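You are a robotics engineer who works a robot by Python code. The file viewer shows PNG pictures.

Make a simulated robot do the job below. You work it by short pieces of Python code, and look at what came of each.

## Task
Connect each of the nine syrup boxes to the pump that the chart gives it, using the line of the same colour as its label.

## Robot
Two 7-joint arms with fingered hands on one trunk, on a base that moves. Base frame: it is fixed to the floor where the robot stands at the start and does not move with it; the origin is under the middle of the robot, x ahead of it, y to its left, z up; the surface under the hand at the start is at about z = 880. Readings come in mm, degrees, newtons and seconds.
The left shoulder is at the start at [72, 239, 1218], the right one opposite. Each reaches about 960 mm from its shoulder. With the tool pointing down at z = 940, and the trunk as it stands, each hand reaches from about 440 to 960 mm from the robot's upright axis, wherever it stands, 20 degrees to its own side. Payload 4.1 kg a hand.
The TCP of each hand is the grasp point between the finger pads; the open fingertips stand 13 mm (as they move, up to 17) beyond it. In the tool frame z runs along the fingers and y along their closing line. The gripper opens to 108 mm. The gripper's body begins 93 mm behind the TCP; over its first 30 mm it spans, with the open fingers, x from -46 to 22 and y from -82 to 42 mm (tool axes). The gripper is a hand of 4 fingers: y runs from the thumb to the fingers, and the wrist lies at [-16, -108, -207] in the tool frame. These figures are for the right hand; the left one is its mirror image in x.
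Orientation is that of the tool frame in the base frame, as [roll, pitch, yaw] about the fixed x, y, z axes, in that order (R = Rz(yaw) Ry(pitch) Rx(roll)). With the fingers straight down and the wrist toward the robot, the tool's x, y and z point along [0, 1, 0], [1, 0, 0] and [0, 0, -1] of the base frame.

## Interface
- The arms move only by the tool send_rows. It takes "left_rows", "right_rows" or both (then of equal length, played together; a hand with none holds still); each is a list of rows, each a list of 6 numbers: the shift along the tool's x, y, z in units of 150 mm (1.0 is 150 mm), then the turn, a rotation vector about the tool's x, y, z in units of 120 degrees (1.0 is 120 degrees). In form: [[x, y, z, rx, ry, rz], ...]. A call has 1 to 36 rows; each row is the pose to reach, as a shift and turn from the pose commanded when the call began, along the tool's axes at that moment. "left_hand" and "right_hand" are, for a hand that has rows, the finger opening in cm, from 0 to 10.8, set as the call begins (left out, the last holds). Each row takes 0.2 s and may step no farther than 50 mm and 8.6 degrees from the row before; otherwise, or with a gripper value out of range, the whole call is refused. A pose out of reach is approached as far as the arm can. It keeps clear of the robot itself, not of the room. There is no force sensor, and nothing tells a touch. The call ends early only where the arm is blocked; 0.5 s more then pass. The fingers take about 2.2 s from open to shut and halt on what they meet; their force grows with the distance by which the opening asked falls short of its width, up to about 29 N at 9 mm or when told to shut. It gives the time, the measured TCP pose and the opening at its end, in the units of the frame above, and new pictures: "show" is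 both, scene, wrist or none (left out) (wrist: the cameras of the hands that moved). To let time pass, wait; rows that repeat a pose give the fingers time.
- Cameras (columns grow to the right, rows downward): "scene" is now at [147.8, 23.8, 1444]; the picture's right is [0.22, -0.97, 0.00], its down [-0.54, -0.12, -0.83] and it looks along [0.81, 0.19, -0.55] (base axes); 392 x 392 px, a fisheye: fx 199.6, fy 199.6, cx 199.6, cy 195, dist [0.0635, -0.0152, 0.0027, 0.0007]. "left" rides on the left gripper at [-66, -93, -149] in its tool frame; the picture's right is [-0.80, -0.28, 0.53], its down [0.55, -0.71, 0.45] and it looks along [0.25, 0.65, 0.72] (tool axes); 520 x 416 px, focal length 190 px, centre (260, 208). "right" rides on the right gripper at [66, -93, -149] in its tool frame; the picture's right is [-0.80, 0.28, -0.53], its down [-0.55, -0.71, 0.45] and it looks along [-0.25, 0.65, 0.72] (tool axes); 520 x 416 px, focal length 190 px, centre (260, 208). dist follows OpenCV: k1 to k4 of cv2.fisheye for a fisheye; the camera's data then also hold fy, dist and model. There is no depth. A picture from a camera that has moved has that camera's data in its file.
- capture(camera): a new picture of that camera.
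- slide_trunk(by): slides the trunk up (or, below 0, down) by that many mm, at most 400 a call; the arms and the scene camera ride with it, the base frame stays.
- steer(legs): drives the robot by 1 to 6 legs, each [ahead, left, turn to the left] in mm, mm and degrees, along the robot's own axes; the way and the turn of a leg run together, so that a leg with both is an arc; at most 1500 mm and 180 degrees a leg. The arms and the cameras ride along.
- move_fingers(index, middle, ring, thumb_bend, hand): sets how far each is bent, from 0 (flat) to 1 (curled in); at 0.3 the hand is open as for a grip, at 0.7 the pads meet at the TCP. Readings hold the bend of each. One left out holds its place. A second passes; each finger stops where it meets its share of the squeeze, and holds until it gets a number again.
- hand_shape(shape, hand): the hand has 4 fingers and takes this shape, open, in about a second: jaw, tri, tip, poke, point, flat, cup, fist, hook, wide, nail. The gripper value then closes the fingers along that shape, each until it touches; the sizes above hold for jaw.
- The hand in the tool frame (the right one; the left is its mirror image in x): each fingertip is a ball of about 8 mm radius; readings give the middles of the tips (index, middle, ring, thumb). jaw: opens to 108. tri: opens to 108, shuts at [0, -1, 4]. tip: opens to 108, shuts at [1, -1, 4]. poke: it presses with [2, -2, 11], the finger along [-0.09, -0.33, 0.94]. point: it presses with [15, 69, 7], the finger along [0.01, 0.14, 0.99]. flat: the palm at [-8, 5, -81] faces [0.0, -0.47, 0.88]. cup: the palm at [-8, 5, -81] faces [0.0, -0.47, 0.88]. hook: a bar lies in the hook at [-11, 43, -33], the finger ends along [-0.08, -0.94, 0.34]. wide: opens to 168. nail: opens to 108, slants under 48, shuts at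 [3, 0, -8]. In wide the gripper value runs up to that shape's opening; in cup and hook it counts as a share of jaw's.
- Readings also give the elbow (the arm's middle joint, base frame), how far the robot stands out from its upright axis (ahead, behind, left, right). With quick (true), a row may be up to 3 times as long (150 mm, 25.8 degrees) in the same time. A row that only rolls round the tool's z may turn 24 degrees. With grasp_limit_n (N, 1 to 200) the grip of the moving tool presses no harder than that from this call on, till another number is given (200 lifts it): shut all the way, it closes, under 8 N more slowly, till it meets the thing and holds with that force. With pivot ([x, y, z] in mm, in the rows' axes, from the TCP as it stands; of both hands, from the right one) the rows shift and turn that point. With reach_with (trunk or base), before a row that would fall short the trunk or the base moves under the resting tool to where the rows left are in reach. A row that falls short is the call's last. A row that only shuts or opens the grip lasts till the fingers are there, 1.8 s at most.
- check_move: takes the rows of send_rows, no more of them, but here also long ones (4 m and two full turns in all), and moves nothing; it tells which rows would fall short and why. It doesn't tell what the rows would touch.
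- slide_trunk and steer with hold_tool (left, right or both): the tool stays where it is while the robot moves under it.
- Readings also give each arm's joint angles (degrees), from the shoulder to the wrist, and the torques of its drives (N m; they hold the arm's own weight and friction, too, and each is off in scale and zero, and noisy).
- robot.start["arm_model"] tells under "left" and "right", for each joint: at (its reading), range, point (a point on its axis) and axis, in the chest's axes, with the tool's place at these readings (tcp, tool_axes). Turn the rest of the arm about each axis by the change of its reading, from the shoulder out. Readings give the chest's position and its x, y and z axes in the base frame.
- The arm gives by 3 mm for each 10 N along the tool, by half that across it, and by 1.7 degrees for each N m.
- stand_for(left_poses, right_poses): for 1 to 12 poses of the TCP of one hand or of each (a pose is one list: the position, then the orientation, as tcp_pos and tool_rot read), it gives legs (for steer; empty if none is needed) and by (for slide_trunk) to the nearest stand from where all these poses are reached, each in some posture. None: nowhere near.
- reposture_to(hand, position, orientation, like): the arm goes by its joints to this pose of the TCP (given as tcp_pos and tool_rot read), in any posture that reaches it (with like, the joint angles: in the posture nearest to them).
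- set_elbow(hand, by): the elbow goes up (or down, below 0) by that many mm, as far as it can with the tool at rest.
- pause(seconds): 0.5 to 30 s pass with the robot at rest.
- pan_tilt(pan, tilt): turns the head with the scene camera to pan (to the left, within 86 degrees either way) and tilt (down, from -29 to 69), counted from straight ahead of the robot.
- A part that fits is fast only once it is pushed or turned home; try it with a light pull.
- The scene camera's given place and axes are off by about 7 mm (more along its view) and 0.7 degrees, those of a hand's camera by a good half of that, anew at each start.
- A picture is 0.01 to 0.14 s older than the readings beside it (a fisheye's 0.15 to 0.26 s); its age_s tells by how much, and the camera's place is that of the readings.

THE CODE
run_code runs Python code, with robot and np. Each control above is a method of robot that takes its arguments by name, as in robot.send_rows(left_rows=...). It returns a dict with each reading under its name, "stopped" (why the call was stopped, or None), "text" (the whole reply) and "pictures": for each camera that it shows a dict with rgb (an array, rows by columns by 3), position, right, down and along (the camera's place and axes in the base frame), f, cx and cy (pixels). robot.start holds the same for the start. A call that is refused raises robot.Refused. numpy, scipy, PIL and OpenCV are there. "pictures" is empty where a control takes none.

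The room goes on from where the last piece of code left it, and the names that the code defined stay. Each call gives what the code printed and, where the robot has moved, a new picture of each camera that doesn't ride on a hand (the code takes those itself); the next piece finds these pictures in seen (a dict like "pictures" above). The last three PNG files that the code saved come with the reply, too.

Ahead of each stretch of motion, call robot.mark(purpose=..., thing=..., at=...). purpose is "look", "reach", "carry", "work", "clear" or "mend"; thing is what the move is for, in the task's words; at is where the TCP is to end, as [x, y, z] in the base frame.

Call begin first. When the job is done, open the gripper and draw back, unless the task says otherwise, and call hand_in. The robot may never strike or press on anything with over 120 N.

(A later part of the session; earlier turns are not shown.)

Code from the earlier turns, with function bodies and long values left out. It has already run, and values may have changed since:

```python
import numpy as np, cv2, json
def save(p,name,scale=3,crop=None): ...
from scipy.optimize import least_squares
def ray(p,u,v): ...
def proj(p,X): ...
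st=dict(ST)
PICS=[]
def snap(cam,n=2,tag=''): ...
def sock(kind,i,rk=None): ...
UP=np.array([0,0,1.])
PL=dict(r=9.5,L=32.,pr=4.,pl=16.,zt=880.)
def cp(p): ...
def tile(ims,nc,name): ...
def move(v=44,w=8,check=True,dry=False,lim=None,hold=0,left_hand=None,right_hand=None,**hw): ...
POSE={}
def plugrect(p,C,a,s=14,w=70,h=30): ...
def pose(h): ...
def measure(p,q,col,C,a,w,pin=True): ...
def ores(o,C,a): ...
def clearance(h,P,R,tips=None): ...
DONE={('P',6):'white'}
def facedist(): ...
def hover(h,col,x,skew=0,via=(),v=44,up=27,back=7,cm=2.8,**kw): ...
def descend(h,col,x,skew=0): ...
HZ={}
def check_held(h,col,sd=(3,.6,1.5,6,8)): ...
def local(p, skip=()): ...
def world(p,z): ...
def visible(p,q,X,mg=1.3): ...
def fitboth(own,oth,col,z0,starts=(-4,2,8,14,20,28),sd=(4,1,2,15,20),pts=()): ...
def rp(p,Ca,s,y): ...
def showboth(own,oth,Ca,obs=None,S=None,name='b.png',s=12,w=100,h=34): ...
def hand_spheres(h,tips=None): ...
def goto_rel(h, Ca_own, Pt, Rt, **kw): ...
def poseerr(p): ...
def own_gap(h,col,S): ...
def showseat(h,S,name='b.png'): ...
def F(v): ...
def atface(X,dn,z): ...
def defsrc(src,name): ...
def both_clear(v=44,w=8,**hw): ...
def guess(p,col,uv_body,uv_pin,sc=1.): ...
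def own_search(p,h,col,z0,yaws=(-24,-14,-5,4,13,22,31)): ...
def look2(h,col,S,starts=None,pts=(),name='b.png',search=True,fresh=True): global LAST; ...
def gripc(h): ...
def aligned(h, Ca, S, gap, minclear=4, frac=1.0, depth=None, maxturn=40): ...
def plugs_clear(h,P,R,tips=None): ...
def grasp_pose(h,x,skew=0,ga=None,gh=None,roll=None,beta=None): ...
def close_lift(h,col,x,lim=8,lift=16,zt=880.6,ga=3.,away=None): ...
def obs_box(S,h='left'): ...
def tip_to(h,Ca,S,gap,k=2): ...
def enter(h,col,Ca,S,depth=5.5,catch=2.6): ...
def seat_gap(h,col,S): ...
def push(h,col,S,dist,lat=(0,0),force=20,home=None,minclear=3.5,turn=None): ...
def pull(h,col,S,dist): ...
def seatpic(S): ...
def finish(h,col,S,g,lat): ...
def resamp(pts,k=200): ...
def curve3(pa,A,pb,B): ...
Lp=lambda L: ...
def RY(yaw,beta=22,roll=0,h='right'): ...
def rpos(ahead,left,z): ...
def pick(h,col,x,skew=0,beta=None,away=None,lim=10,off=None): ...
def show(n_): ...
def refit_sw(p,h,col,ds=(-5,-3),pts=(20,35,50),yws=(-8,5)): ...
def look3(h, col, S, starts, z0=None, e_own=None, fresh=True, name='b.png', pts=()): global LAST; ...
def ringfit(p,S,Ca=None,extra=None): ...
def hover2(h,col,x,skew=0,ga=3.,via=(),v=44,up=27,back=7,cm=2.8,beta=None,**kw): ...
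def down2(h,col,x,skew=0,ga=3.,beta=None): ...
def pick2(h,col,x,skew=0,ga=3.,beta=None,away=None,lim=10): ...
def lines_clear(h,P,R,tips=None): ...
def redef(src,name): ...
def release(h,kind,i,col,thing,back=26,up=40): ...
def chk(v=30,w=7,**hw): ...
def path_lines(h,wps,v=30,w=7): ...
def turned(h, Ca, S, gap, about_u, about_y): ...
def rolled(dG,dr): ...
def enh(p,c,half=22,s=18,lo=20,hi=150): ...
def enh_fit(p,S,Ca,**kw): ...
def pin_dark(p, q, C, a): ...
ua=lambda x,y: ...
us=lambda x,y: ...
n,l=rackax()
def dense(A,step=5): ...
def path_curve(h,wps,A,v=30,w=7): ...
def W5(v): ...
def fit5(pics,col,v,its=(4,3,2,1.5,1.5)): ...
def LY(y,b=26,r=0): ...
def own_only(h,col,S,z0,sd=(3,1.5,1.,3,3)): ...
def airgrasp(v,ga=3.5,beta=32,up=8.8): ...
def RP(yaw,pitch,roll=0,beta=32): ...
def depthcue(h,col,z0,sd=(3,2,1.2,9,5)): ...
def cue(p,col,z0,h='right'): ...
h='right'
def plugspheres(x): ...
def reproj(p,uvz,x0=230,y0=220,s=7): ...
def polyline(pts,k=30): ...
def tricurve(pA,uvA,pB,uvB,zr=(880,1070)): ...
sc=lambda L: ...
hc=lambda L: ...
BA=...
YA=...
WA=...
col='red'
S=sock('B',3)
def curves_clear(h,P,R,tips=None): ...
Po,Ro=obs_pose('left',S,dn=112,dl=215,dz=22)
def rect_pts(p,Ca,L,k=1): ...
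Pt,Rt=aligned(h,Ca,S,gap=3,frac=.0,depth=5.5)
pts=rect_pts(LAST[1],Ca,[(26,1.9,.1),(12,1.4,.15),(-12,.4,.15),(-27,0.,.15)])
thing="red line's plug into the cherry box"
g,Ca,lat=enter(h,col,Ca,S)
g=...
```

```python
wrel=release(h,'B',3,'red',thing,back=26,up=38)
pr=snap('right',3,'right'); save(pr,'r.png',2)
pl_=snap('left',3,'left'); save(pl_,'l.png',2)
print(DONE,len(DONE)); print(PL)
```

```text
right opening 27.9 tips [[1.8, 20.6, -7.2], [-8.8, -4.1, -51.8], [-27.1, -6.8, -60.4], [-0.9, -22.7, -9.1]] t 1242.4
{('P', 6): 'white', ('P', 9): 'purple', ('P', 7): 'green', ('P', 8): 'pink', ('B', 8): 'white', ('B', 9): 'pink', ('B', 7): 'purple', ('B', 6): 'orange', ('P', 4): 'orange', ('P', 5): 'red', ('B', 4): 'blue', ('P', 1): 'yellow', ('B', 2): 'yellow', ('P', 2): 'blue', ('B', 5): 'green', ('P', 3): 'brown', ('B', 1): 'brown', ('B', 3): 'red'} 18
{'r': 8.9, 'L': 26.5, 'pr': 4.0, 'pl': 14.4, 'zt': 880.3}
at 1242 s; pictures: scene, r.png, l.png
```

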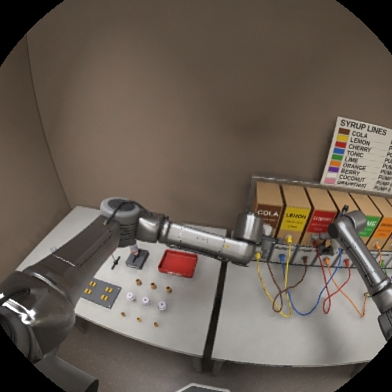

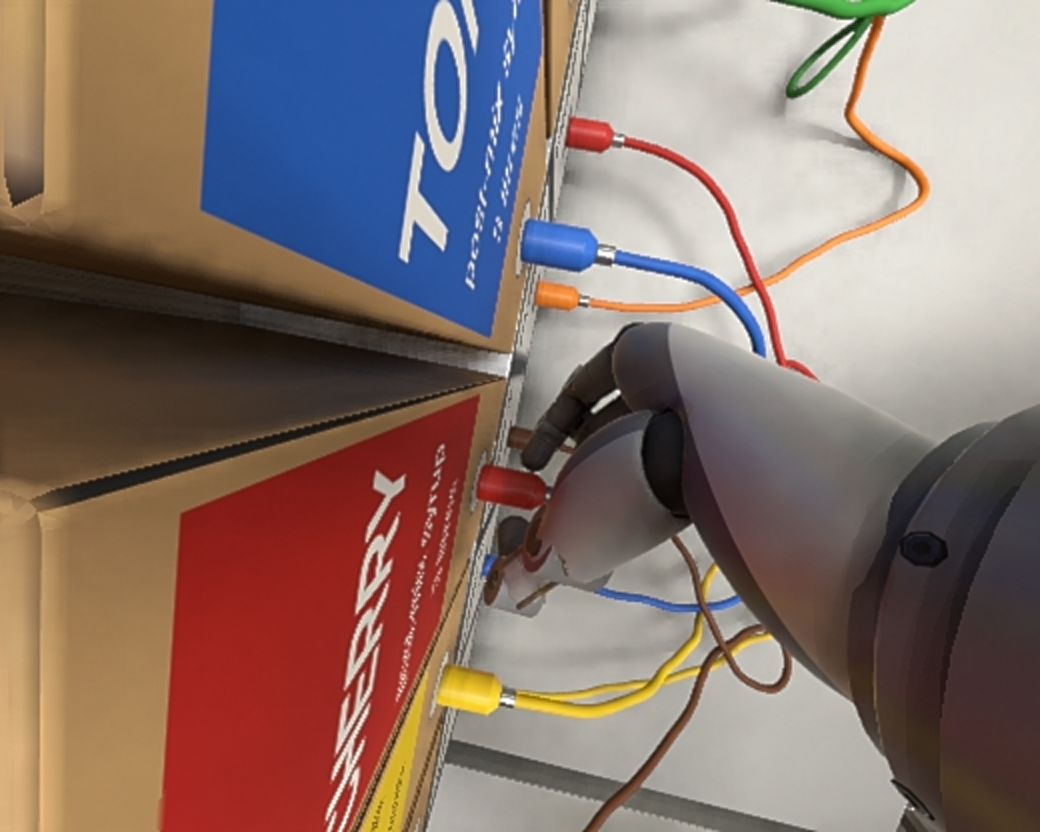

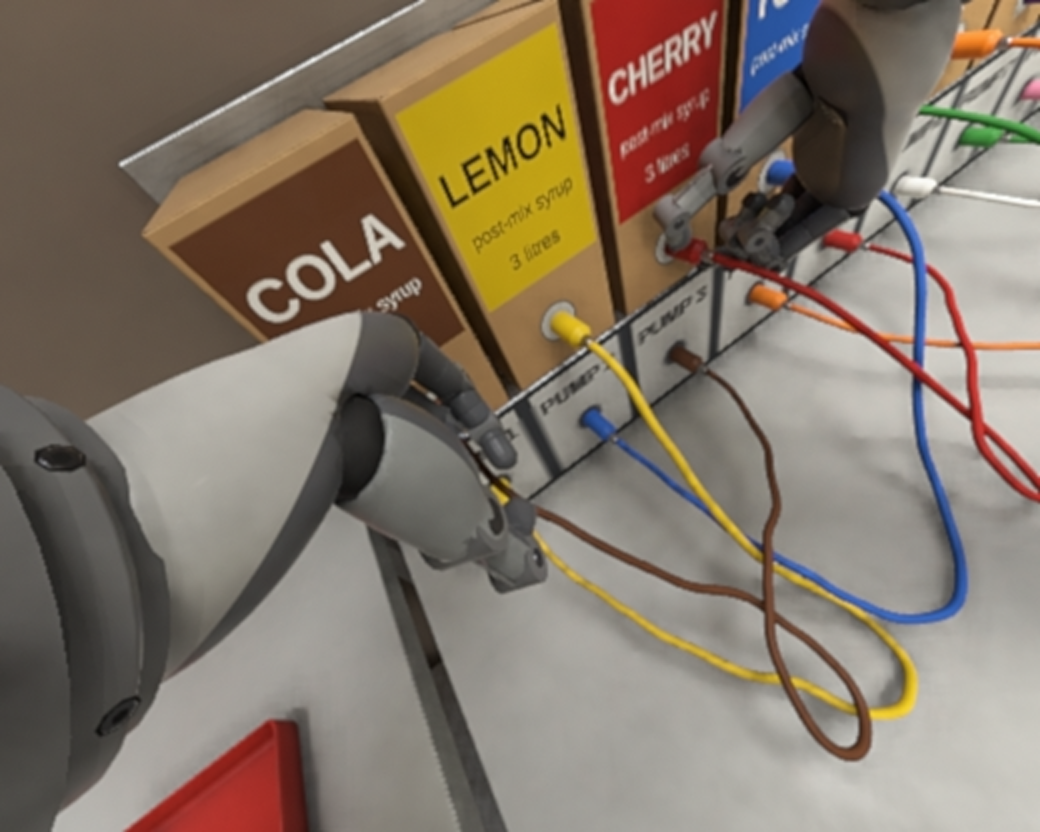

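```python
def views(k,pics,best=2):
    S_=sock(*k); out=[]
    for p in pics:
        if p['cam']=='scene': continue
        q=cp(p); C=S_-n*13.25; d=C-q['position']
        if d@q['along']<20: continue
        u=proj(q,C)
        if not(10<u[0]<510 and 10<u[1]<406): continue
        px=np.linalg.norm(proj(q,C+n)-u)
        im=plugrect(p,C,n,s=1,w=16,h=8)
        out.append((p['id'],p['cam'],round(p['st'].get('time',0)) if 'time' in p['st'] else None,round(float(px),2),round(float(np.degrees(np.arcsin(d@n/np.linalg.norm(d)))))))
    return out
def lab(im,t):
    im=im.copy(); cv2.putText(im,t,(30,im.shape[0]-8),0,.55,(0,255,0),1); return im
rs=[p for p in PICS if p['cam']=='right' and p['tag']=='right']
pB1=rs[-2]; pB3=rs[-1]
ims=[lab(plugrect(p,sock(*k)-n*13.25,n,s=6,w=76,h=40),k[0]+str(k[1])) for p,k in ((pB1,('B',1)),(pB3,('B',2)),(pB3,('B',3)),(pB3,('B',4)),(pB1,('P',2)),(pB1,('P',3)),(pB3,('P',4)),(pB3,('P',5)),(pB1,('B',2)))]
tile(ims,3,'a.png')
print([k for k in st if 'time' in k or k=='t'])
```

```text
['time_s']
at 1242 s; pictures: a.png
```

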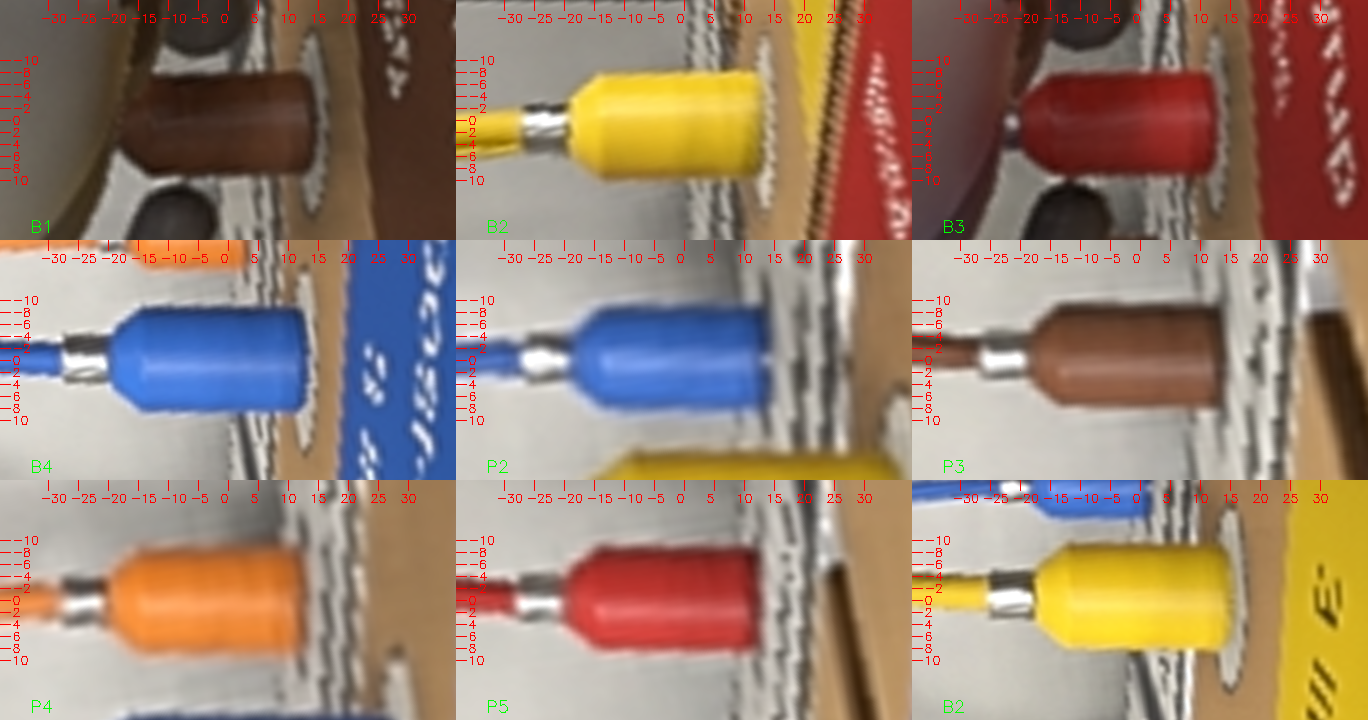

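```python
def cands(k,t0=0,amax=25,pxmin=.55):
    S_=sock(*k); out=[]
    for p in PICS:
        if p['cam']=='scene' or p['st']['time_s']<t0: continue
        q=cp(p); C=S_-n*13.25; d=C-q['position']
        if d@q['along']<20: continue
        u=proj(q,C)
        if not(10<u[0]<510 and 10<u[1]<406): continue
        px=np.linalg.norm(proj(q,C+n)-u); an=np.degrees(np.arcsin((S_-q['position'])@n/np.linalg.norm(d)))
        if px>pxmin and an<amax: out.append((p['id'],p['cam'][0],round(p['st']['time_s']),round(float(px),2),round(float(an))))
    return out
c_=cands(('P',2),900); print(c_)
print([(p['id'],p['tag'],round(p['st']['time_s'])) for p in PICS if 'blue' in p['tag']][-22:])
```

```text
[(610, 'r', 910, 0.76, 7), (612, 'r', 910, 0.77, 7), (613, 'r', 910, 0.77, 7), (615, 'r', 910, 0.76, 7), (616, 'r', 918, 0.75, 4), (618, 'r', 918, 0.75, 5), (619, 'r', 919, 0.76, 3), (621, 'r', 919, 0.75, 4), (622, 'r', 920, 0.76, 4), (624, 'r', 920, 0.75, 4), (625, 'r', 922, 0.76, 4), (627, 'r', 922, 0.76, 4), (628, 'r', 924, 0.76, 5), (630, 'r', 924, 0.76, 5), (631, 'r', 925, 0.75, 5), (633, 'r', 925, 0.75, 5), (634, 'r', 926, 0.75, 5), (636, 'r', 926, 0.75, 5), (637, 'r', 927, 0.75, 6), (649, 'r', 945, 0.97, 23), (651, 'r', 945, 0.97, 23), (652, 'r', 946, 0.98, 20), (654, 'r', 946, 0.99, 20), (655, 'r', 948, 1.01, 17), (657, 'r', 948, 1.01, 17), (658, 'r', 949, 1.04, 14), (660, 'r', 949, 1.04, 14), (661, 'r', 950, 1.03, 15), (663, 'r', 950, 1.03, 14), (773, 'r', 1167, 1.36, 18), (775, 'r', 1167, 1.35, 18), (776, 'r', 1168, 1.44, 14), (778, 'r', 1168, 1.45, 14), (779, 'r', 1170, 1.46, 11), (781, 'r', 1170, 1.45, 10), (782, 'r', 1171, 1.46, 7), (784, 'r', 1171, 1.46, 7), (785, 'r', 1172, 1.47, 7), (787, 'r', 1172, 1.47, 7), (796, 'r', 1187, 0.66, 12), (798, 'r', 1187, 0.66, 12),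 (799, 'r', 1187, 0.66, 12), (801, 'r', 1187, 0.66, 12), (802, 'r', 1198, 0.68, 8), (804, 'r', 1198, 0.68, 8), (805, 'r', 1202, 0.67, 7), (807, 'r', 1202, 0.67, 6), (808, 'r', 1204, 0.68, 5), (810, 'r', 1204, 0.68, 5), (811, 'r', 1205, 0.68, 6), (813, 'r', 1205, 0.68, 6), (815, 'r', 1207, 0.68, 6), (822, 'r', 1220, 0.59, 10), (824, 'r', 1220, 0.59, 10), (825, 'r', 1220, 0.59, 10), (827, 'r', 1220, 0.59, 10), (828, 'r', 1226, 0.6, 5), (830, 'r', 1226, 0.6, 5), (831, 'r', 1226, 0.6, 5), (833, 'r', 1226, 0.6, 5), (834, 'r', 1234, 0.62, 5), (836, 'r', 1234, 0.62, 5), (837, 'r', 1238, 0.6, 4), (839, 'r', 1238, 0.6, 4), (840, 'r', 1240, 0.6, 3), (842, 'r', 1240, 0.6, 3), (843, 'r', 1241, 0.6, 3), (845, 'r', 1241, 0.6, 3), (846, 'r', 1242, 0.6, 4)]
[(640, 'over blue', 932), (643, 'over blue', 933), (644, 'at blue', 934), (645, 'grip blue', 936), (646, 'at blue', 939), (647, 'grip blue', 940), (648, 'lifted blue', 942), (649, 'own blue', 945), (650, 'side blue', 945), (651, 'own blue', 945), (652, 'own blue', 946), (653, 'side blue', 946), (654, 'own blue', 946), (655, 'own blue', 948), (656, 'side blue', 948), (657, 'own blue', 948), (658, 'own blue', 949), (659, 'side blue', 949), (660, 'own blue', 949), (661, 'own blue', 950), (662, 'side blue', 950), (663, 'own blue', 950)]
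at 1242 s; pictures: none, as the robot has not moved
```

```python
print(cands(('P',1),1160))
L=[(787,('P',2)),(784,('P',2)),(815,('P',2)),(813,('P',2)),(787,('P',3)),(787,('P',4)),(787,('P',1)),(815,('P',3))]
tile([lab(plugrect(PICS[i],sock(*k)-n*13.25,n,s=9,w=76,h=36),'%s%d #%d'%(*k,i)) for i,k in L],2,'a.png')
```

```text
[(796, 'r', 1187, 0.62, 12), (798, 'r', 1187, 0.62, 12), (799, 'r', 1187, 0.62, 12), (801, 'r', 1187, 0.62, 12), (802, 'r', 1198, 0.63, 8), (804, 'r', 1198, 0.63, 8), (805, 'r', 1202, 0.63, 7), (807, 'r', 1202, 0.63, 6), (808, 'r', 1204, 0.64, 5), (810, 'r', 1204, 0.64, 5), (811, 'r', 1205, 0.63, 6), (813, 'r', 1205, 0.63, 6), (815, 'r', 1207, 0.63, 5), (822, 'r', 1220, 0.56, 9), (824, 'r', 1220, 0.56, 9), (825, 'r', 1220, 0.56, 9), (827, 'r', 1220, 0.56, 9), (828, 'r', 1226, 0.57, 5), (830, 'r', 1226, 0.57, 5), (831, 'r', 1226, 0.57, 5), (833, 'r', 1226, 0.57, 4), (834, 'r', 1234, 0.59, 4), (836, 'r', 1234, 0.59, 4), (837, 'r', 1238, 0.57, 3), (839, 'r', 1238, 0.57, 3), (840, 'r', 1240, 0.57, 3), (842, 'r', 1240, 0.57, 3), (843, 'r', 1241, 0.57, 3), (845, 'r', 1241, 0.57, 3), (846, 'r', 1242, 0.57, 3)]
at 1242 s; pictures: a.png
```

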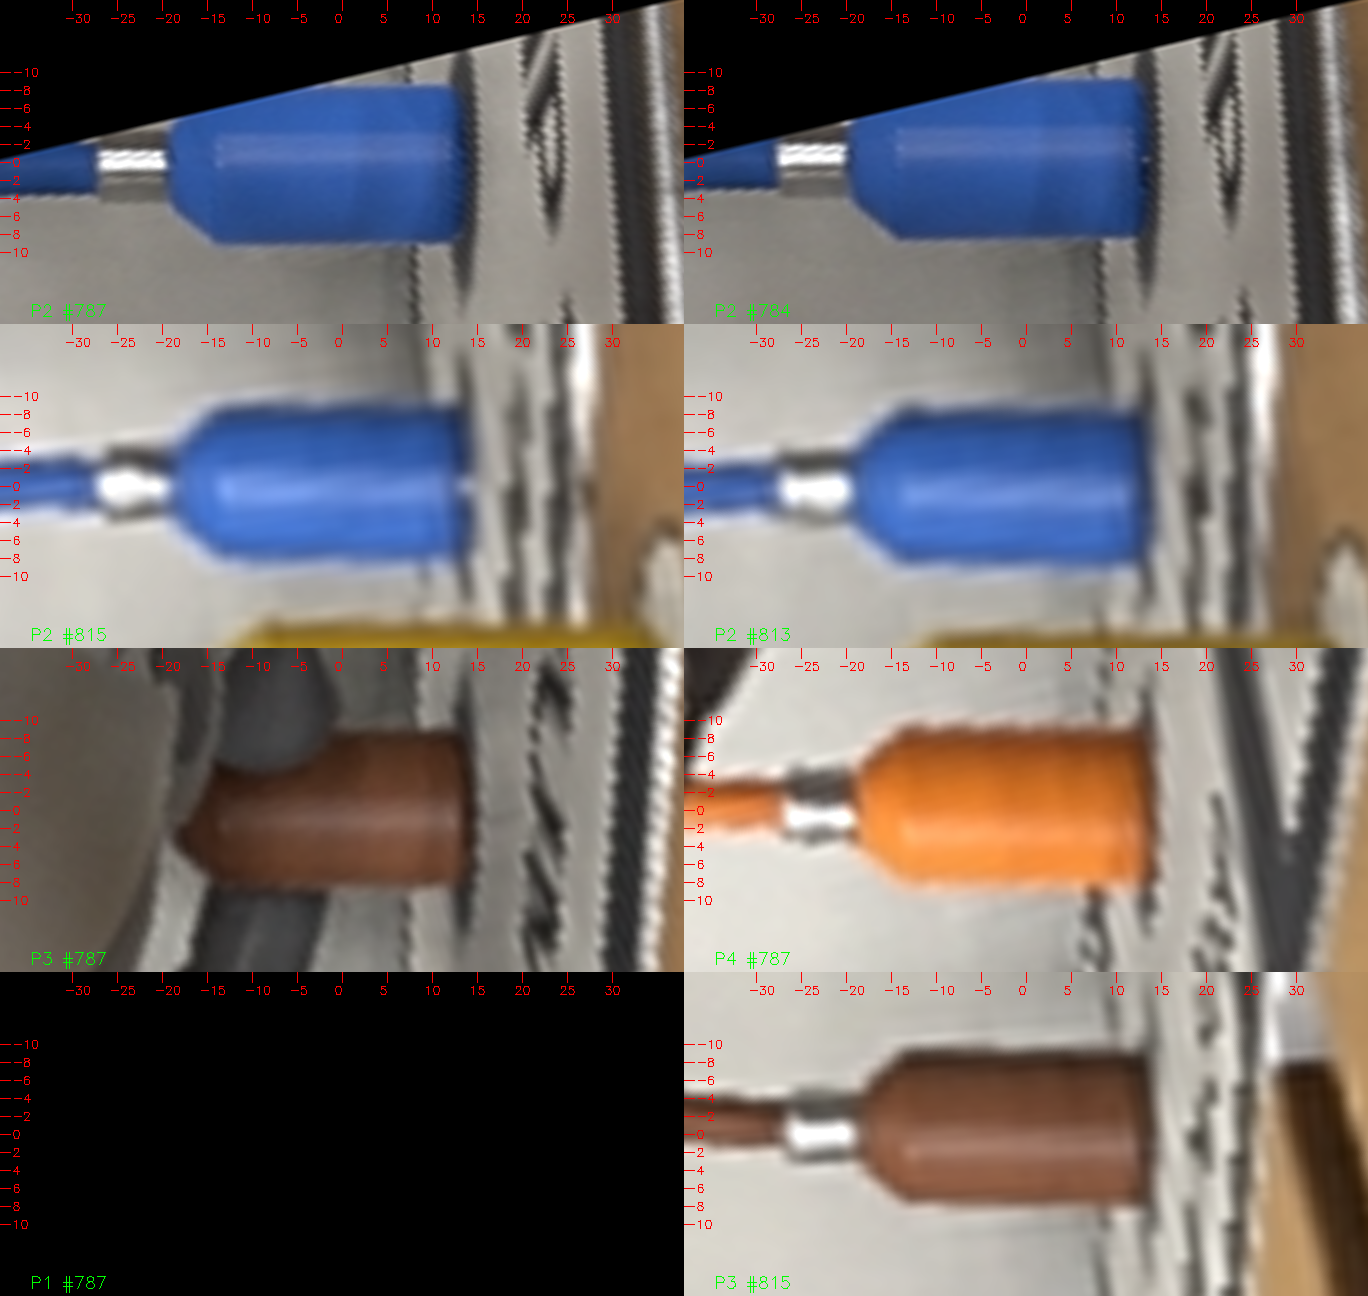

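```python
for k in [('B',i) for i in range(5,10)]+[('P',i) for i in range(6,10)]:
    c_=cands(k,0,amax=50,pxmin=.4); print(k,c_[-40::4],c_[-1])
```

```text
code396:9: RuntimeWarning: invalid value encountered in arcsin
  px=np.linalg.norm(proj(q,C+n)-u); an=np.degrees(np.arcsin((S_-q['position'])@n/np.linalg.norm(d)))
('B', 5) [(632, 'l', 925, 0.67, 21), (664, 'r', 955, 0.52, 29), (690, 'l', 1010, 0.47, 30), (745, 'l', 1133, 0.6, 43), (749, 'r', 1135, 1.06, 14), (753, 'r', 1138, 1.08, 7), (757, 'l', 1139, 0.6, 43), (763, 'l', 1147, 0.55, 22), (826, 'l', 1220, 0.67, 25), (838, 'l', 1238, 0.67, 25)] (847, 'l', 1242, 0.67, 25)
('B', 6) [(629, 'l', 924, 0.72, 18), (640, 'r', 932, 0.52, 29), (690, 'l', 1010, 0.48, 35), (744, 'r', 1133, 1.16, 21), (748, 'l', 1135, 0.71, 32), (752, 'r', 1136, 1.26, 11), (756, 'r', 1139, 1.28, 8), (761, 'l', 1144, 0.42, 33), (826, 'l', 1220, 0.73, 21), (838, 'l', 1238, 0.73, 21)] (847, 'l', 1242, 0.73, 21)
('B', 7) [(508, 'r', 798, 0.67, 3), (514, 'r', 800, 0.67, 3), (524, 'r', 815, 0.85, 8), (530, 'r', 821, 0.88, 6), (536, 'r', 824, 0.87, 4), (543, 'r', 831, 0.59, 17), (557, 'l', 856, 0.66, 21), (667, 'l', 962, 0.46, 31), (732, 'l', 1106, 0.81, 26), (751, 'l', 1136, 0.81, 26)] (761, 'l', 1144, 0.46, 28)
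('B', 8) [(436, 'r', 724, 1.27, 7), (440, 'l', 724, 0.71, 32), (457, 'l', 753, 0.61, 26), (469, 'l', 770, 0.61, 26), (480, 'r', 781, 0.48, 16), (524, 'r', 815, 0.65, 6), (539, 'r', 825, 0.66, 3), (551, 'l', 839, 0.71, 18), (563, 'l', 858, 0.71, 18), (690, 'l', 1010, 0.5, 39)] (761, 'l', 1144, 0.49, 24)
('B', 9) [(401, 'l', 678, 0.5, 39), (406, 'r', 688, 0.49, 27), (417, 'l', 702, 0.61, 26), (429, 'l', 721, 0.8, 26), (440, 'l', 724, 0.8, 25), (457, 'l', 753, 0.66, 22), (469, 'l', 770, 0.66, 22), (480, 'r', 781, 0.46, 13), (670, 'l', 965, 1.22, 43), (693, 'r', 1014, 2.56, 28)] (760, 'r', 1144, 0.42, 31)
('P', 6) [(748, 'l', 1135, 0.53, 28), (752, 'r', 1136, 0.71, 7), (756, 'r', 1139, 0.72, 5), (763, 'l', 1147, 0.45, 18), (769, 'r', 1158, 0.47, 32), (773, 'r', 1167, 0.56, 8), (779, 'r', 1170, 0.57, 5), (785, 'r', 1172, 0.57, 3), (826, 'l', 1220, 0.54, 19), (838, 'l', 1238, 0.54, 19)] (847, 'l', 1242, 0.54, 19)
('P', 7) [(744, 'r', 1133, 0.76, 11), (748, 'l', 1135, 0.57, 23), (752, 'r', 1136, 0.8, 6), (756, 'r', 1139, 0.81, 4), (763, 'l', 1147, 0.47, 16), (773, 'r', 1167, 0.49, 6), (779, 'r', 1170, 0.49, 4), (785, 'r', 1172, 0.5, 3), (826, 'l', 1220, 0.57, 17), (838, 'l', 1238, 0.57, 17)] (847, 'l', 1242, 0.57, 17)
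('P', 8) [(539, 'r', 825, 0.5, 3), (545, 'r', 834, 0.45, 14), (554, 'l', 851, 0.53, 17), (670, 'l', 965, 0.65, 23), (679, 'l', 976, 0.68, 24), (692, 'r', 1012, 0.86, 11), (736, 'l', 1106, 0.61, 20), (754, 'l', 1138, 0.61, 20), (776, 'r', 1168, 0.43, 4), (782, 'r', 1171, 0.44, 2)] (787, 'r', 1172, 0.44, 2)
('P', 9) [(533, 'r', 823, 0.42, 2), (539, 'r', 825, 0.42, 2), (546, 'r', 835, 0.41, 12), (557, 'l', 856, 0.56, 15), (670, 'l', 965, 0.78, 33), (675, 'l', 968, 0.88, 36), (680, 'l', 978, 0.79, 34), (690, 'l', 1010, 0.4, 28), (732, 'l', 1106, 0.65, 17), (751, 'l', 1136, 0.65, 17)] (761, 'l', 1144, 0.41, 20)
at 1242 s; pictures: none, as the robot has not moved
```

```python
L=[(756,('B',5)),(756,('B',6)),(757,('B',7)),(761,('B',8)),(760,('B',9)),(756,('P',6)),(756,('P',7)),(757,('P',8)),(757,('P',9)),(847,('B',6)),(847,('P',6)),(847,('P',7))]
tile([lab(plugrect(PICS[i],sock(*k)-n*13.25,n,s=6,w=76,h=40),'%s%d #%d'%(*k,i)) for i,k in L],3,'a.png')
for k in [('B',7),('B',8),('B',9),('P',8),('P',9)]: print(k,cands(k,960,amax=50,pxmin=.4))
```

```text
('B', 7) [(667, 'l', 962, 0.46, 31), (670, 'l', 965, 0.77, 18), (681, 'l', 980, 0.77, 19), (690, 'l', 1010, 0.48, 39), (732, 'l', 1106, 0.81, 26), (736, 'l', 1106, 0.81, 26), (745, 'l', 1133, 0.81, 26), (748, 'l', 1135, 0.81, 26), (751, 'l', 1136, 0.81, 26), (754, 'l', 1138, 0.81, 26), (757, 'l', 1139, 0.81, 26), (761, 'l', 1144, 0.46, 28)]
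('B', 8) [(667, 'l', 962, 0.47, 36), (670, 'l', 965, 0.96, 26), (690, 'l', 1010, 0.5, 39), (725, 'l', 1096, 0.4, 30), (760, 'r', 1144, 0.4, 36), (761, 'l', 1144, 0.49, 24)]
('B', 9) [(667, 'l', 962, 0.49, 39), (670, 'l', 965, 1.22, 43), (689, 'r', 1010, 1.95, 25), (690, 'l', 1010, 0.52, 36), (692, 'r', 1012, 2.51, 29), (693, 'r', 1014, 2.56, 28), (694, 'r', 1015, 2.58, 29), (725, 'l', 1096, 0.44, 26), (760, 'r', 1144, 0.42, 31)]
('P', 8) [(670, 'l', 965, 0.65, 23), (673, 'l', 967, 0.71, 24), (675, 'l', 968, 0.73, 24), (676, 'l', 970, 0.7, 22), (679, 'l', 976, 0.68, 24), (680, 'l', 978, 0.68, 24), (681, 'l', 980, 0.62, 24), (689, 'r', 1010, 0.78, 11), (692, 'r', 1012, 0.86, 11), (693, 'r', 1014, 0.87, 11), (694, 'r', 1015, 0.87, 11), (732, 'l', 1106, 0.61, 20), (736, 'l', 1106, 0.61, 20), (745, 'l', 1133, 0.61, 20), (748, 'l', 1135, 0.61, 20), (751, 'l', 1136, 0.61, 20), (754, 'l', 1138, 0.61, 20), (757, 'l', 1139, 0.62, 20), (773, 'r', 1167, 0.43, 5), (775, 'r', 1167, 0.43, 5), (776, 'r', 1168, 0.43, 4), (778, 'r', 1168, 0.43, 4), (779, 'r', 1170, 0.44, 3), (781, 'r', 1170, 0.44, 3), (782, 'r', 1171, 0.44, 2), (784, 'r', 1171, 0.44, 2), (785, 'r', 1172, 0.44, 2), (787, 'r', 1172, 0.44, 2)]
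('P', 9) [(666, 'r', 962, 0.5, 20), (670, 'l', 965, 0.78, 33), (671, 'r', 965, 0.5, 20), (673, 'l', 967, 0.86, 36), (674, 'r', 967, 0.5, 20), (675, 'l', 968, 0.88, 36), (676, 'l', 970, 0.83, 33), (677, 'r', 970, 0.5, 20), (679, 'l', 976, 0.79, 34), (680, 'l', 978, 0.79, 34), (681, 'l', 980, 0.72, 34), (683, 'r', 992, 0.5, 20), (689, 'r', 1010, 0.92, 15), (690, 'l', 1010, 0.4, 28), (692, 'r', 1012, 1.03, 16), (693, 'r', 1014, 1.04, 15), (694, 'r', 1015, 1.04, 16), (732, 'l', 1106, 0.65, 17), (736, 'l', 1106, 0.65, 17), (745, 'l', 1133, 0.65, 17), (748, 'l', 1135, 0.65, 17), (751, 'l', 1136, 0.65, 17), (754, 'l', 1138, 0.65, 17), (757, 'l', 1139, 0.66, 17), (761, 'l', 1144, 0.41, 20)]
at 1242 s; pictures: a.png
```

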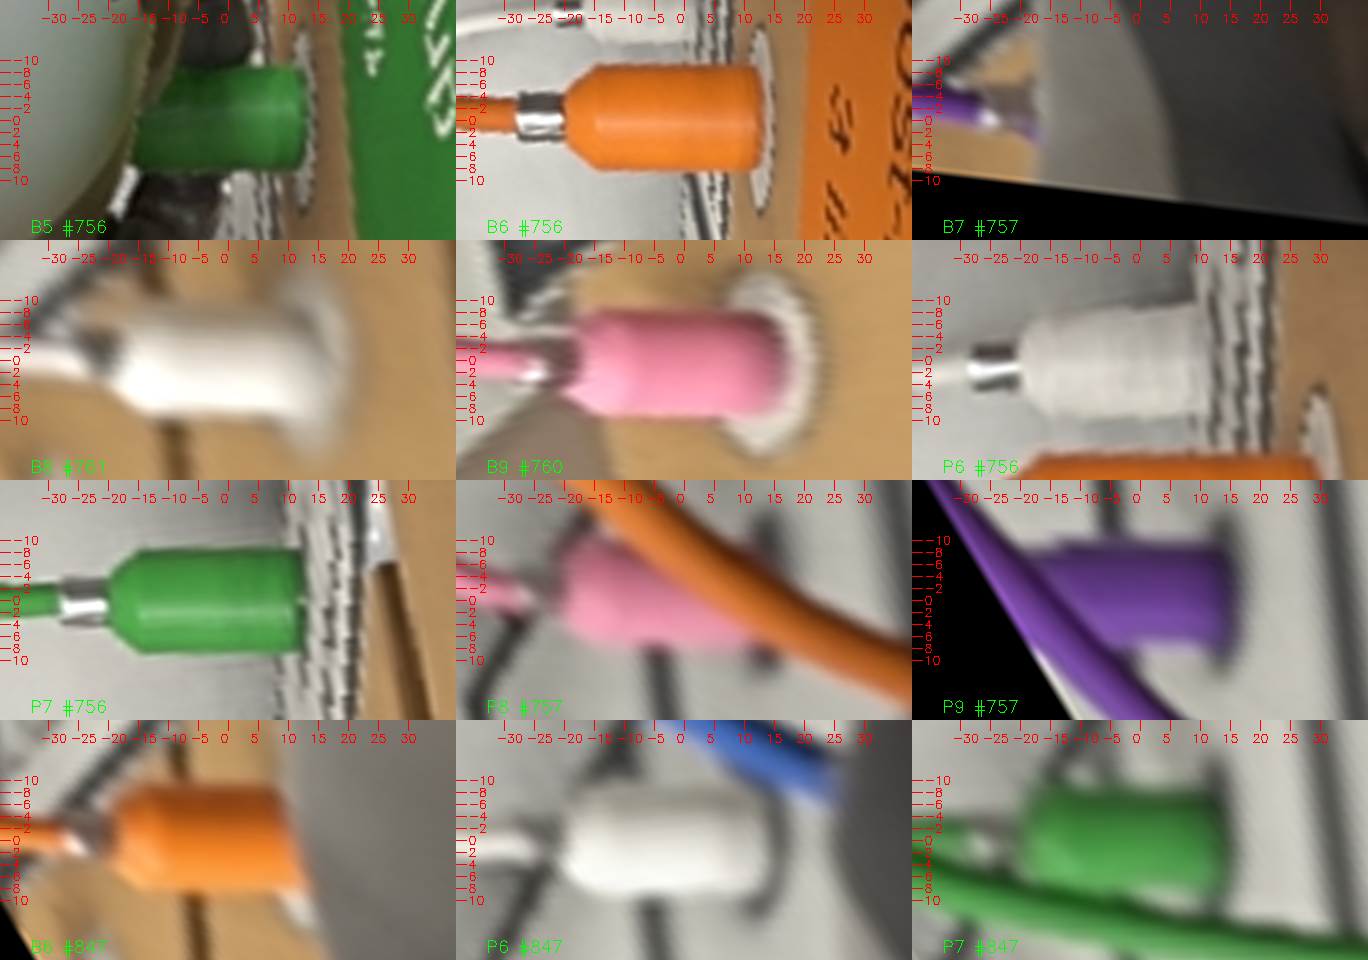

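```python
RA=np.array([[858,521,1059],[825,515,1055],[790,505,1035],[750,485,1005],[715,460,975],[680,440,945],[640,430,920],[660,420,950],[720,400,965],[790,360,955],[850,305,940],[885,299,939.]])
w1=wrel+[(np.array([800,478,1105.]),RY(18,30,46))]
w2=[(np.array([720,450,1130.]),RY(32,28,36)),(np.array([620,440,1140.]),RY(48,26,22))]
wl=[(np.array([720,750,1115.]),Ro),(np.array([610,800,1140.]),Ro)]
print(chk(30,7,right=w1+w2,left=wl))
for nm,A in (('Y',YA),('B',BA),('W',WA),('R',RA)): print(nm,path_curve(h,w1+w2,A,30,7),path_curve('left',wl,A,30,7))
print(path_lines(h,w1+w2,30,7)); both_clear(30,7,right=w1+w2,left=wl);
```

```text
12 rows: every row is in reach
Y [95, 117, 131, 146, 162, 178, 195, 211, 223, 236, 247, 252] [106, 127, 147, 166, 186, 205, 225, 231]
B [31, 31, 39, 48, 61, 77, 95, 114, 133, 154, 176, 183] [178, 198, 215, 229, 242, 257, 274, 280]
W [106, 124, 139, 154, 168, 182, 198, 214, 225, 236, 248, 252] [42, 63, 84, 104, 125, 147, 170, 178]
R [15, 30, 41, 54, 70, 87, 105, 122, 136, 152, 168, 173] [209, 228, 248, 267, 287, 307, 328, 335]
{'B4': 28.2, 'B3': 18.9}
arms, rack, table, plugs: [[181, 203, 216, 228, 242, 255, 270, 283, 294, 305, 310, 312], [12, 32, 60, 80, 101, 120, 134, 148, 163, 178, 193, 198], [158, 171, 183, 195, 205, 215, 226, 234, 240, 246, 250, 252], [10, 30, 39, 53, 71, 93, 116, 139, 163, 178, 193, 199]]
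at 1242 s; pictures: scene
```

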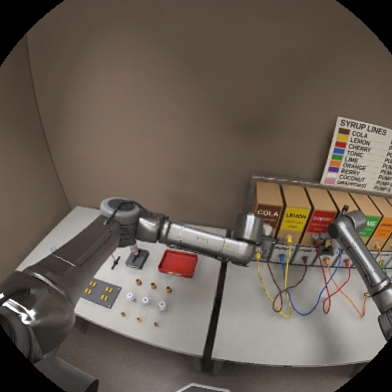

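```python
robot.mark(purpose="clear",thing="red line's plug in the cherry box",at=F(w2[-1][0]))
move(right=w1,left=wl[:1],v=28,w=7)
pr1=snap('right',2,'out'); pl1=snap('left',2,'out')
move(right=w2,left=wl[1:],v=36,w=7.5,right_hand=7.,left_hand=7.)
pr2=snap('right',3,'end'); pl2=snap('left',3,'end'); ps=snap('scene',3,'end')
save(pr1,'r1.png',2); save(pr2,'r.png',2); save(pl2,'l.png',2)
```

```text
right at [ 800.38  478.46 1104.91] off [ 0.38  0.46 -0.09] 0.4 deg open 26.0 q [ 26  51 -19 104  56 -83 130] elbow z 1222.0
left at [ 719.76  751.7  1114.06] off [-0.24  1.7  -0.94] 0.1 deg open 19.2 q [ 72  34 -86 107  33 -59  96] elbow z 1351.4
right at [ 622.51  438.96 1141.93] off [ 2.51 -1.04  1.93] 0.3 deg open 70.3 q [  2  72 -11 137  51 -79 111] elbow z 1299.8
left at [ 609.66  795.07 1141.87] off [-0.34 -4.93  1.87] 0.1 deg open 70.6 q [ 68  44 -86 131  26 -70 103] elbow z 1354.3
at 1247 s; pictures: scene, r1.png, r.png, l.png
```

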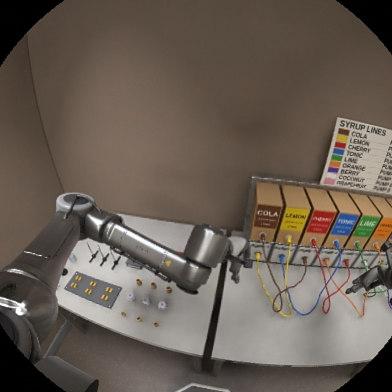

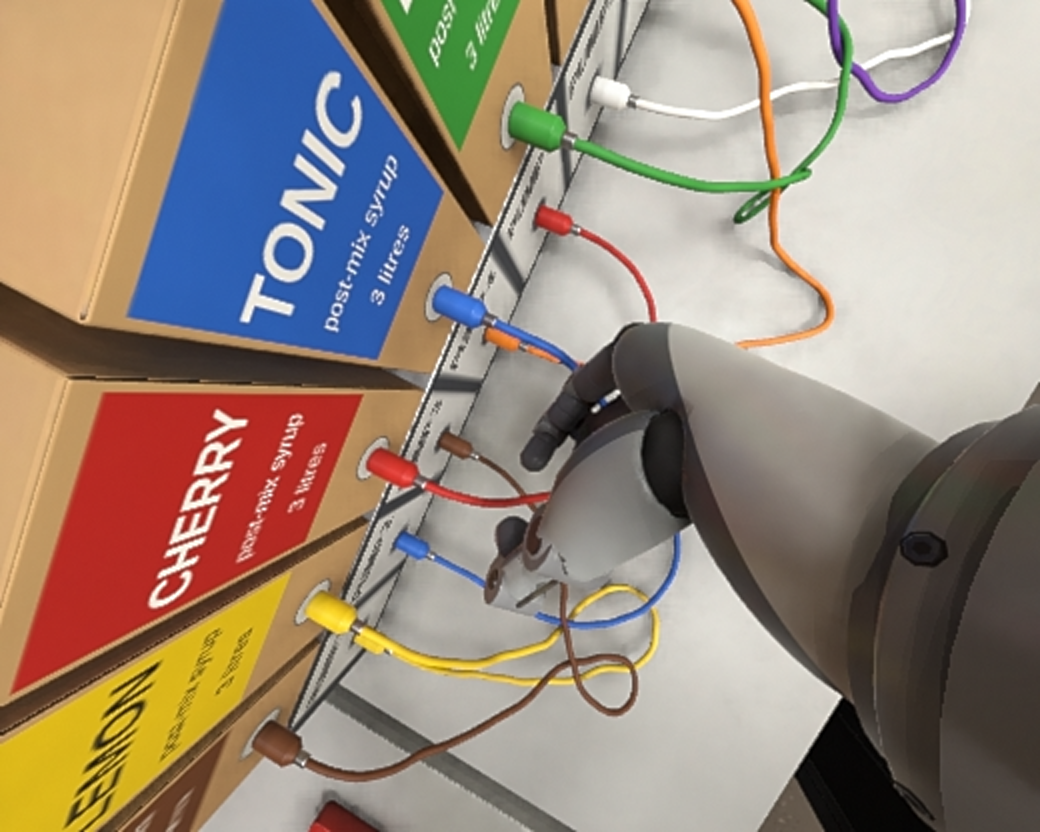

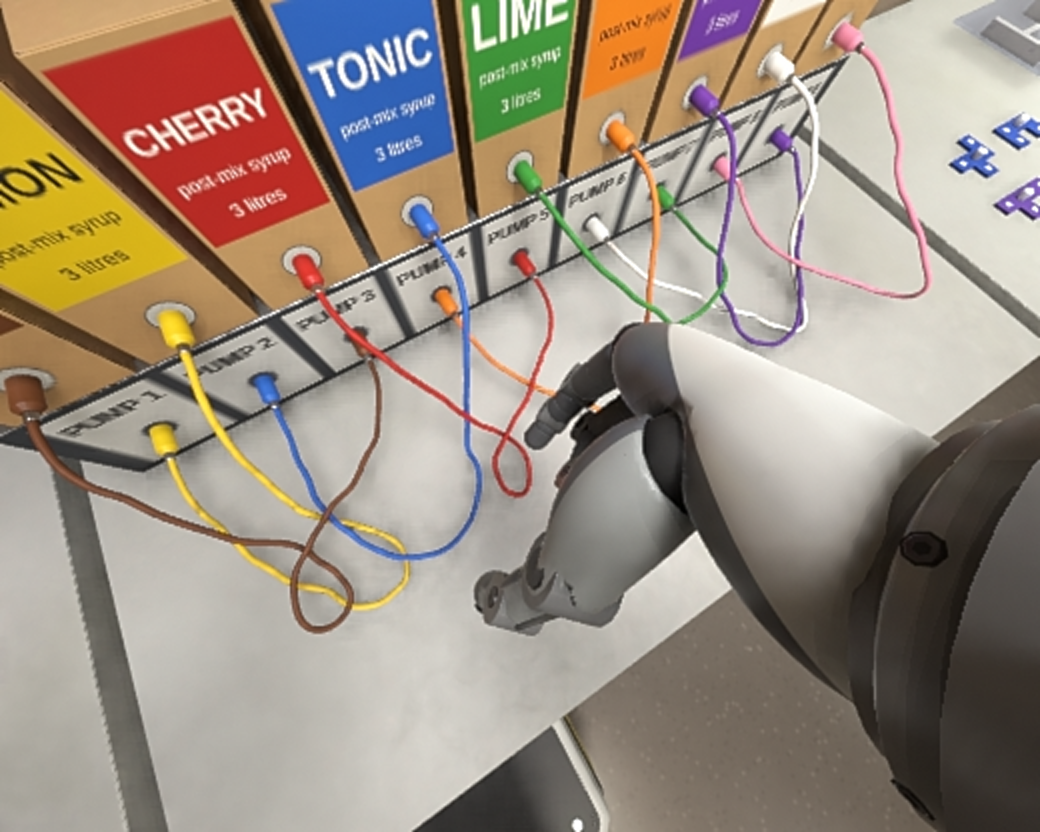

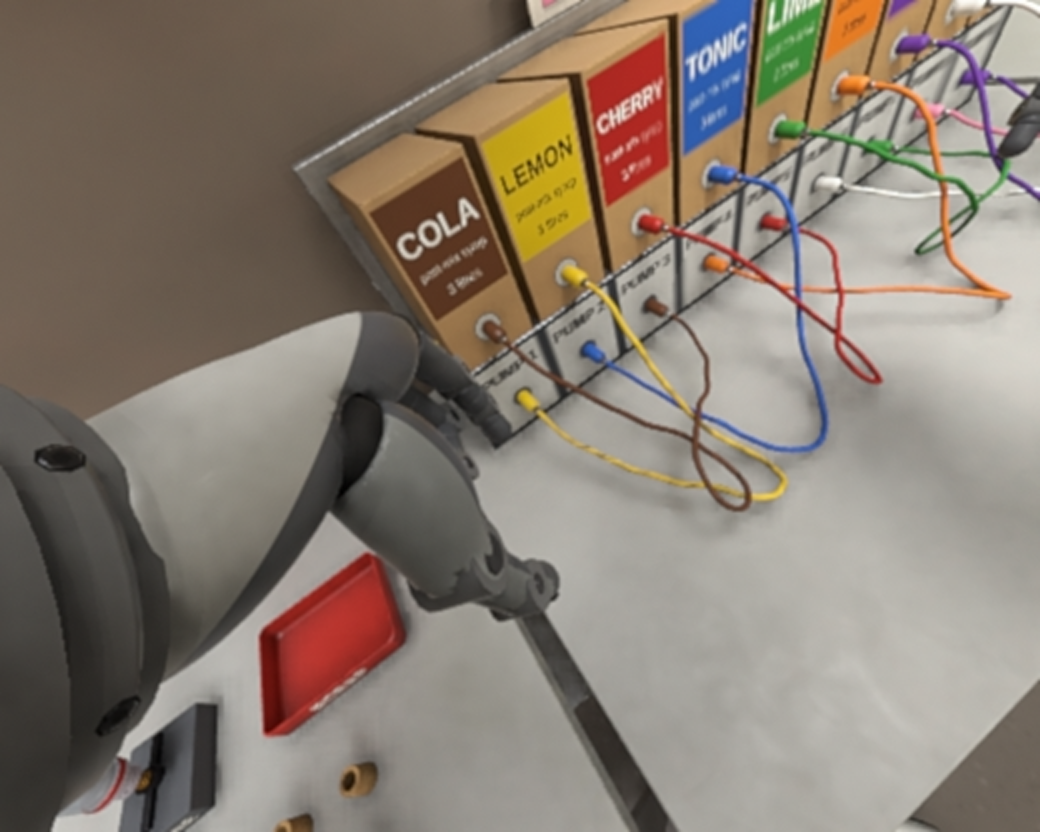

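```python
ks=[('B',i) for i in range(1,10)]+[('P',i) for i in range(1,10)]
def meas(p,k):
    q=cp(p); Cg=sock(*k)-n*(PL['L']/2+.5); e_=np.cross(Cg-q['position'],n); e_/=np.linalg.norm(e_); v=np.zeros(2)
    for w_ in (2,1.5,1.5):
        o=measure(p,q,DONE[k],Cg+n*v[0]+e_*v[1],n,w_,pin=False)
        v=least_squares(lambda v:ores(o,Cg+n*v[0]+e_*v[1],n),v,loss='soft_l1',f_scale=.3).x
    return round(.5-v[0],1)
tile([lab(plugrect(pr2,sock(*k)-n*13.25,n,s=6,w=76,h=36),'%s%d'%k) for k in ks],3,'a.png')
out={}
for k in ks:
    try: out[k[0]+str(k[1])]=float(meas(pr2,k))
    except Exception as e: out[k[0]+str(k[1])]=None
print(out)
print([(p['id'],p['cam'],p['tag'],round(p['st']['time_s'])) for p in PICS[:14]])
save(ps,'s.png',8,(310,105,392,200))
```

```text
{'B1': 1.6, 'B2': 0.4, 'B3': 1.4, 'B4': 1.1, 'B5': 2.8, 'B6': 1.3, 'B7': 2.6, 'B8': -2.9, 'B9': 2.1, 'P1': 0.3, 'P2': 0.8, 'P3': -2.2, 'P4': 1.1, 'P5': -1.9, 'P6': 1.7, 'P7': 2.4, 'P8': 2.6, 'P9': 0.7}
[(0, 'scene', 'start', 0), (1, 'left', 'start', 0), (2, 'right', 'start', 0), (3, 'left', '', 3), (4, 'right', '', 3), (5, 'scene', '', 3), (6, 'left', '', 5), (7, 'right', '', 5), (8, 'scene', '', 5), (9, 'right', 'over W1', 10), (10, 'scene', '', 10), (11, 'left', '', 10), (12, 'right', 'over W1', 11), (13, 'right', 'pre W1', 12)]
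at 1247 s; pictures: a.png, s.png
```

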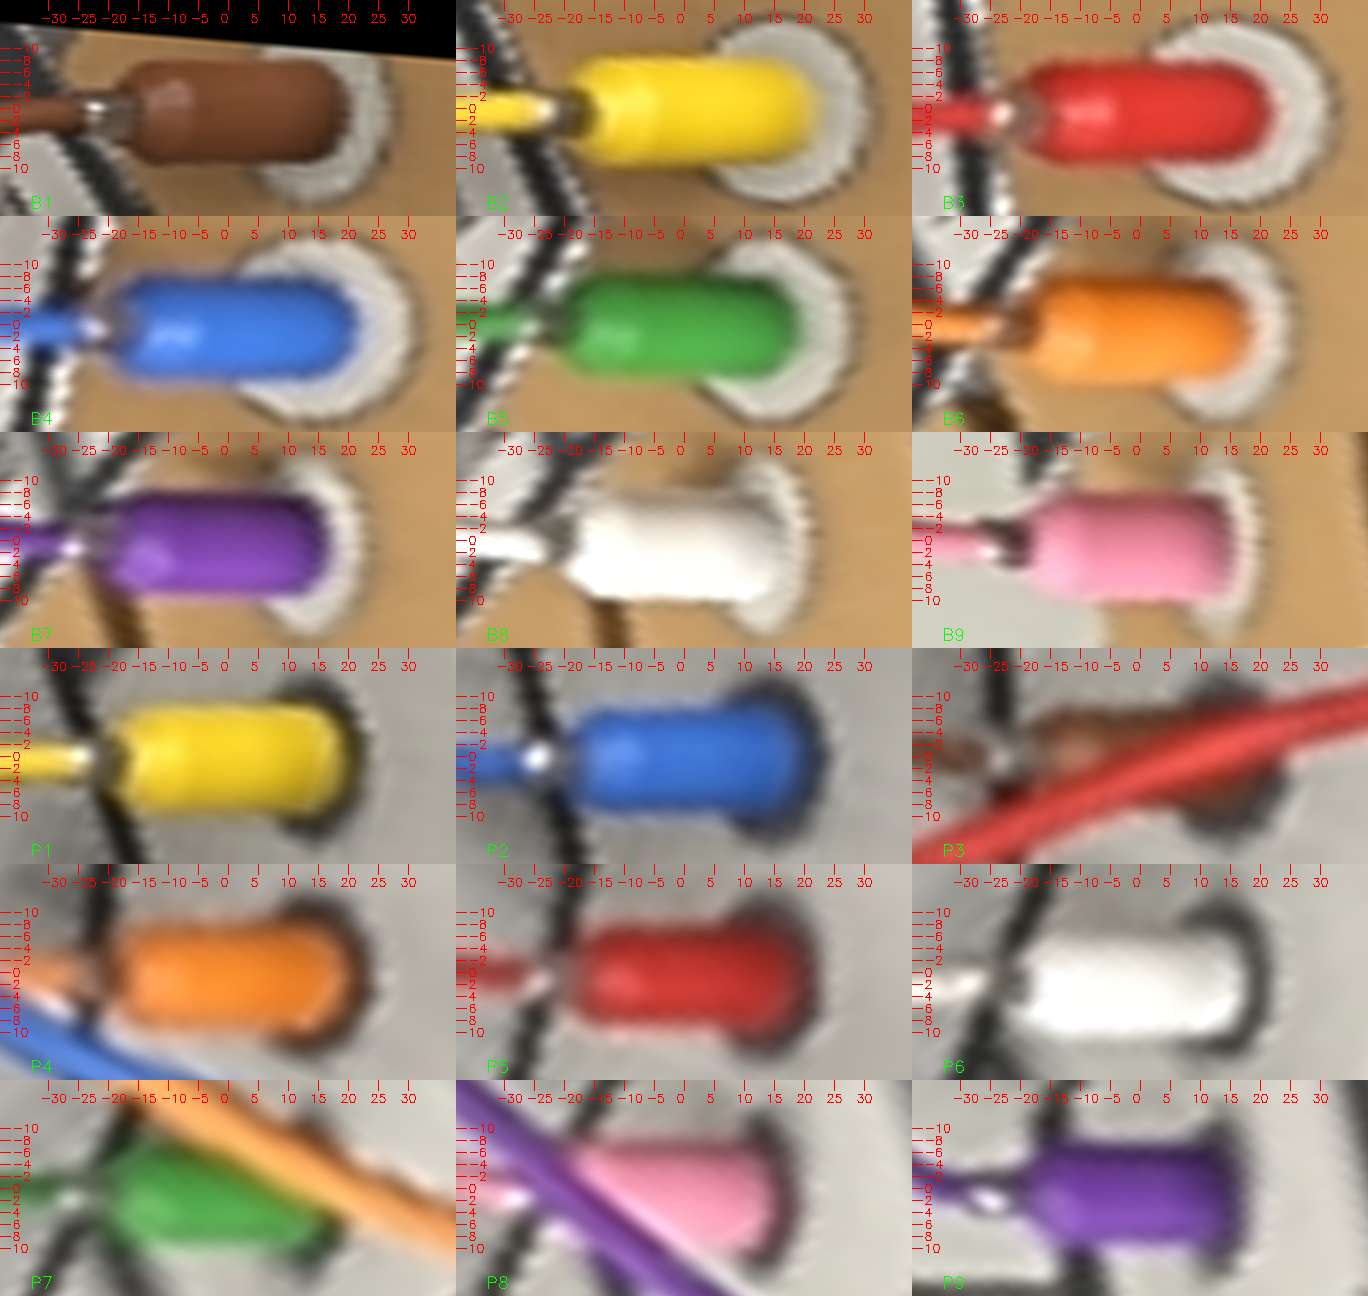

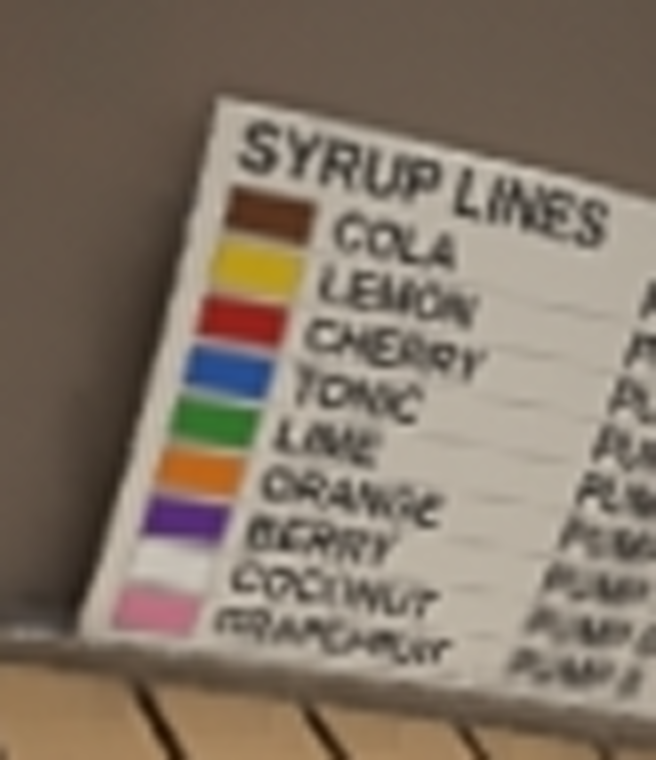

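```python
L=[(pr1,('B',5)),(pr1,('B',4)),(pr1,('B',3)),(pr1,('B',1)),(pr1,('P',6)),(pr1,('P',3)),(pl2,('B',7)),(pl2,('B',6)),(pl2,('B',8)),(pl1,('B',7)),(pl1,('B',6)),(pl1,('B',5))]
tile([lab(plugrect(p,sock(*k)-n*13.25,n,s=6,w=76,h=36),'%s%d %s'%(*k,p['cam'])) for p,k in L],3,'a.png')
# chart: place from the scene picture
q=cp(ps); d=ray(q,385,165); 
Cc=q['position']+d*((sock('P',5)+n*130-q['position'])@n)/(d@n); print(Cc)
best=[]
for p in PICS:
    q_=cp(p)
    if (Cc-q_['position'])@q_['along']<50: continue
    H,W_=p['rgb'].shape[:2]; U=np.array([proj(q_,Cc+l*a_+UP*b_) for a_,b_ in ((0,0),(0,10),(-100,100),(-100,-80),(100,-80))])
    if (U>0).all() and (U[:,0]<W_).all() and (U[:,1]<H).all(): best.append((round(float(np.linalg.norm(U[1]-U[0])/10),2),p['id'],p['cam'],np.round(U[0])))
best.sort(key=lambda b:-b[0]); print(best[:10])
```

```text
[1062.51  255.93 1391.74]
[(0.4, 336, 'left', array([318., 127.])), (0.38, 2, 'right', array([226.,  51.])), (0.27, 405, 'scene', array([229., 119.])), (0.26, 4, 'right', array([208.,  99.])), (0.26, 8, 'scene', array([259., 139.])), (0.26, 10, 'scene', array([258., 139.])), (0.26, 19, 'scene', array([258., 139.])), (0.26, 23, 'scene', array([258., 139.])), (0.26, 82, 'scene', array([258., 139.])), (0.25, 95, 'scene', array([290., 152.]))]
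at 1247 s; pictures: a.png
```

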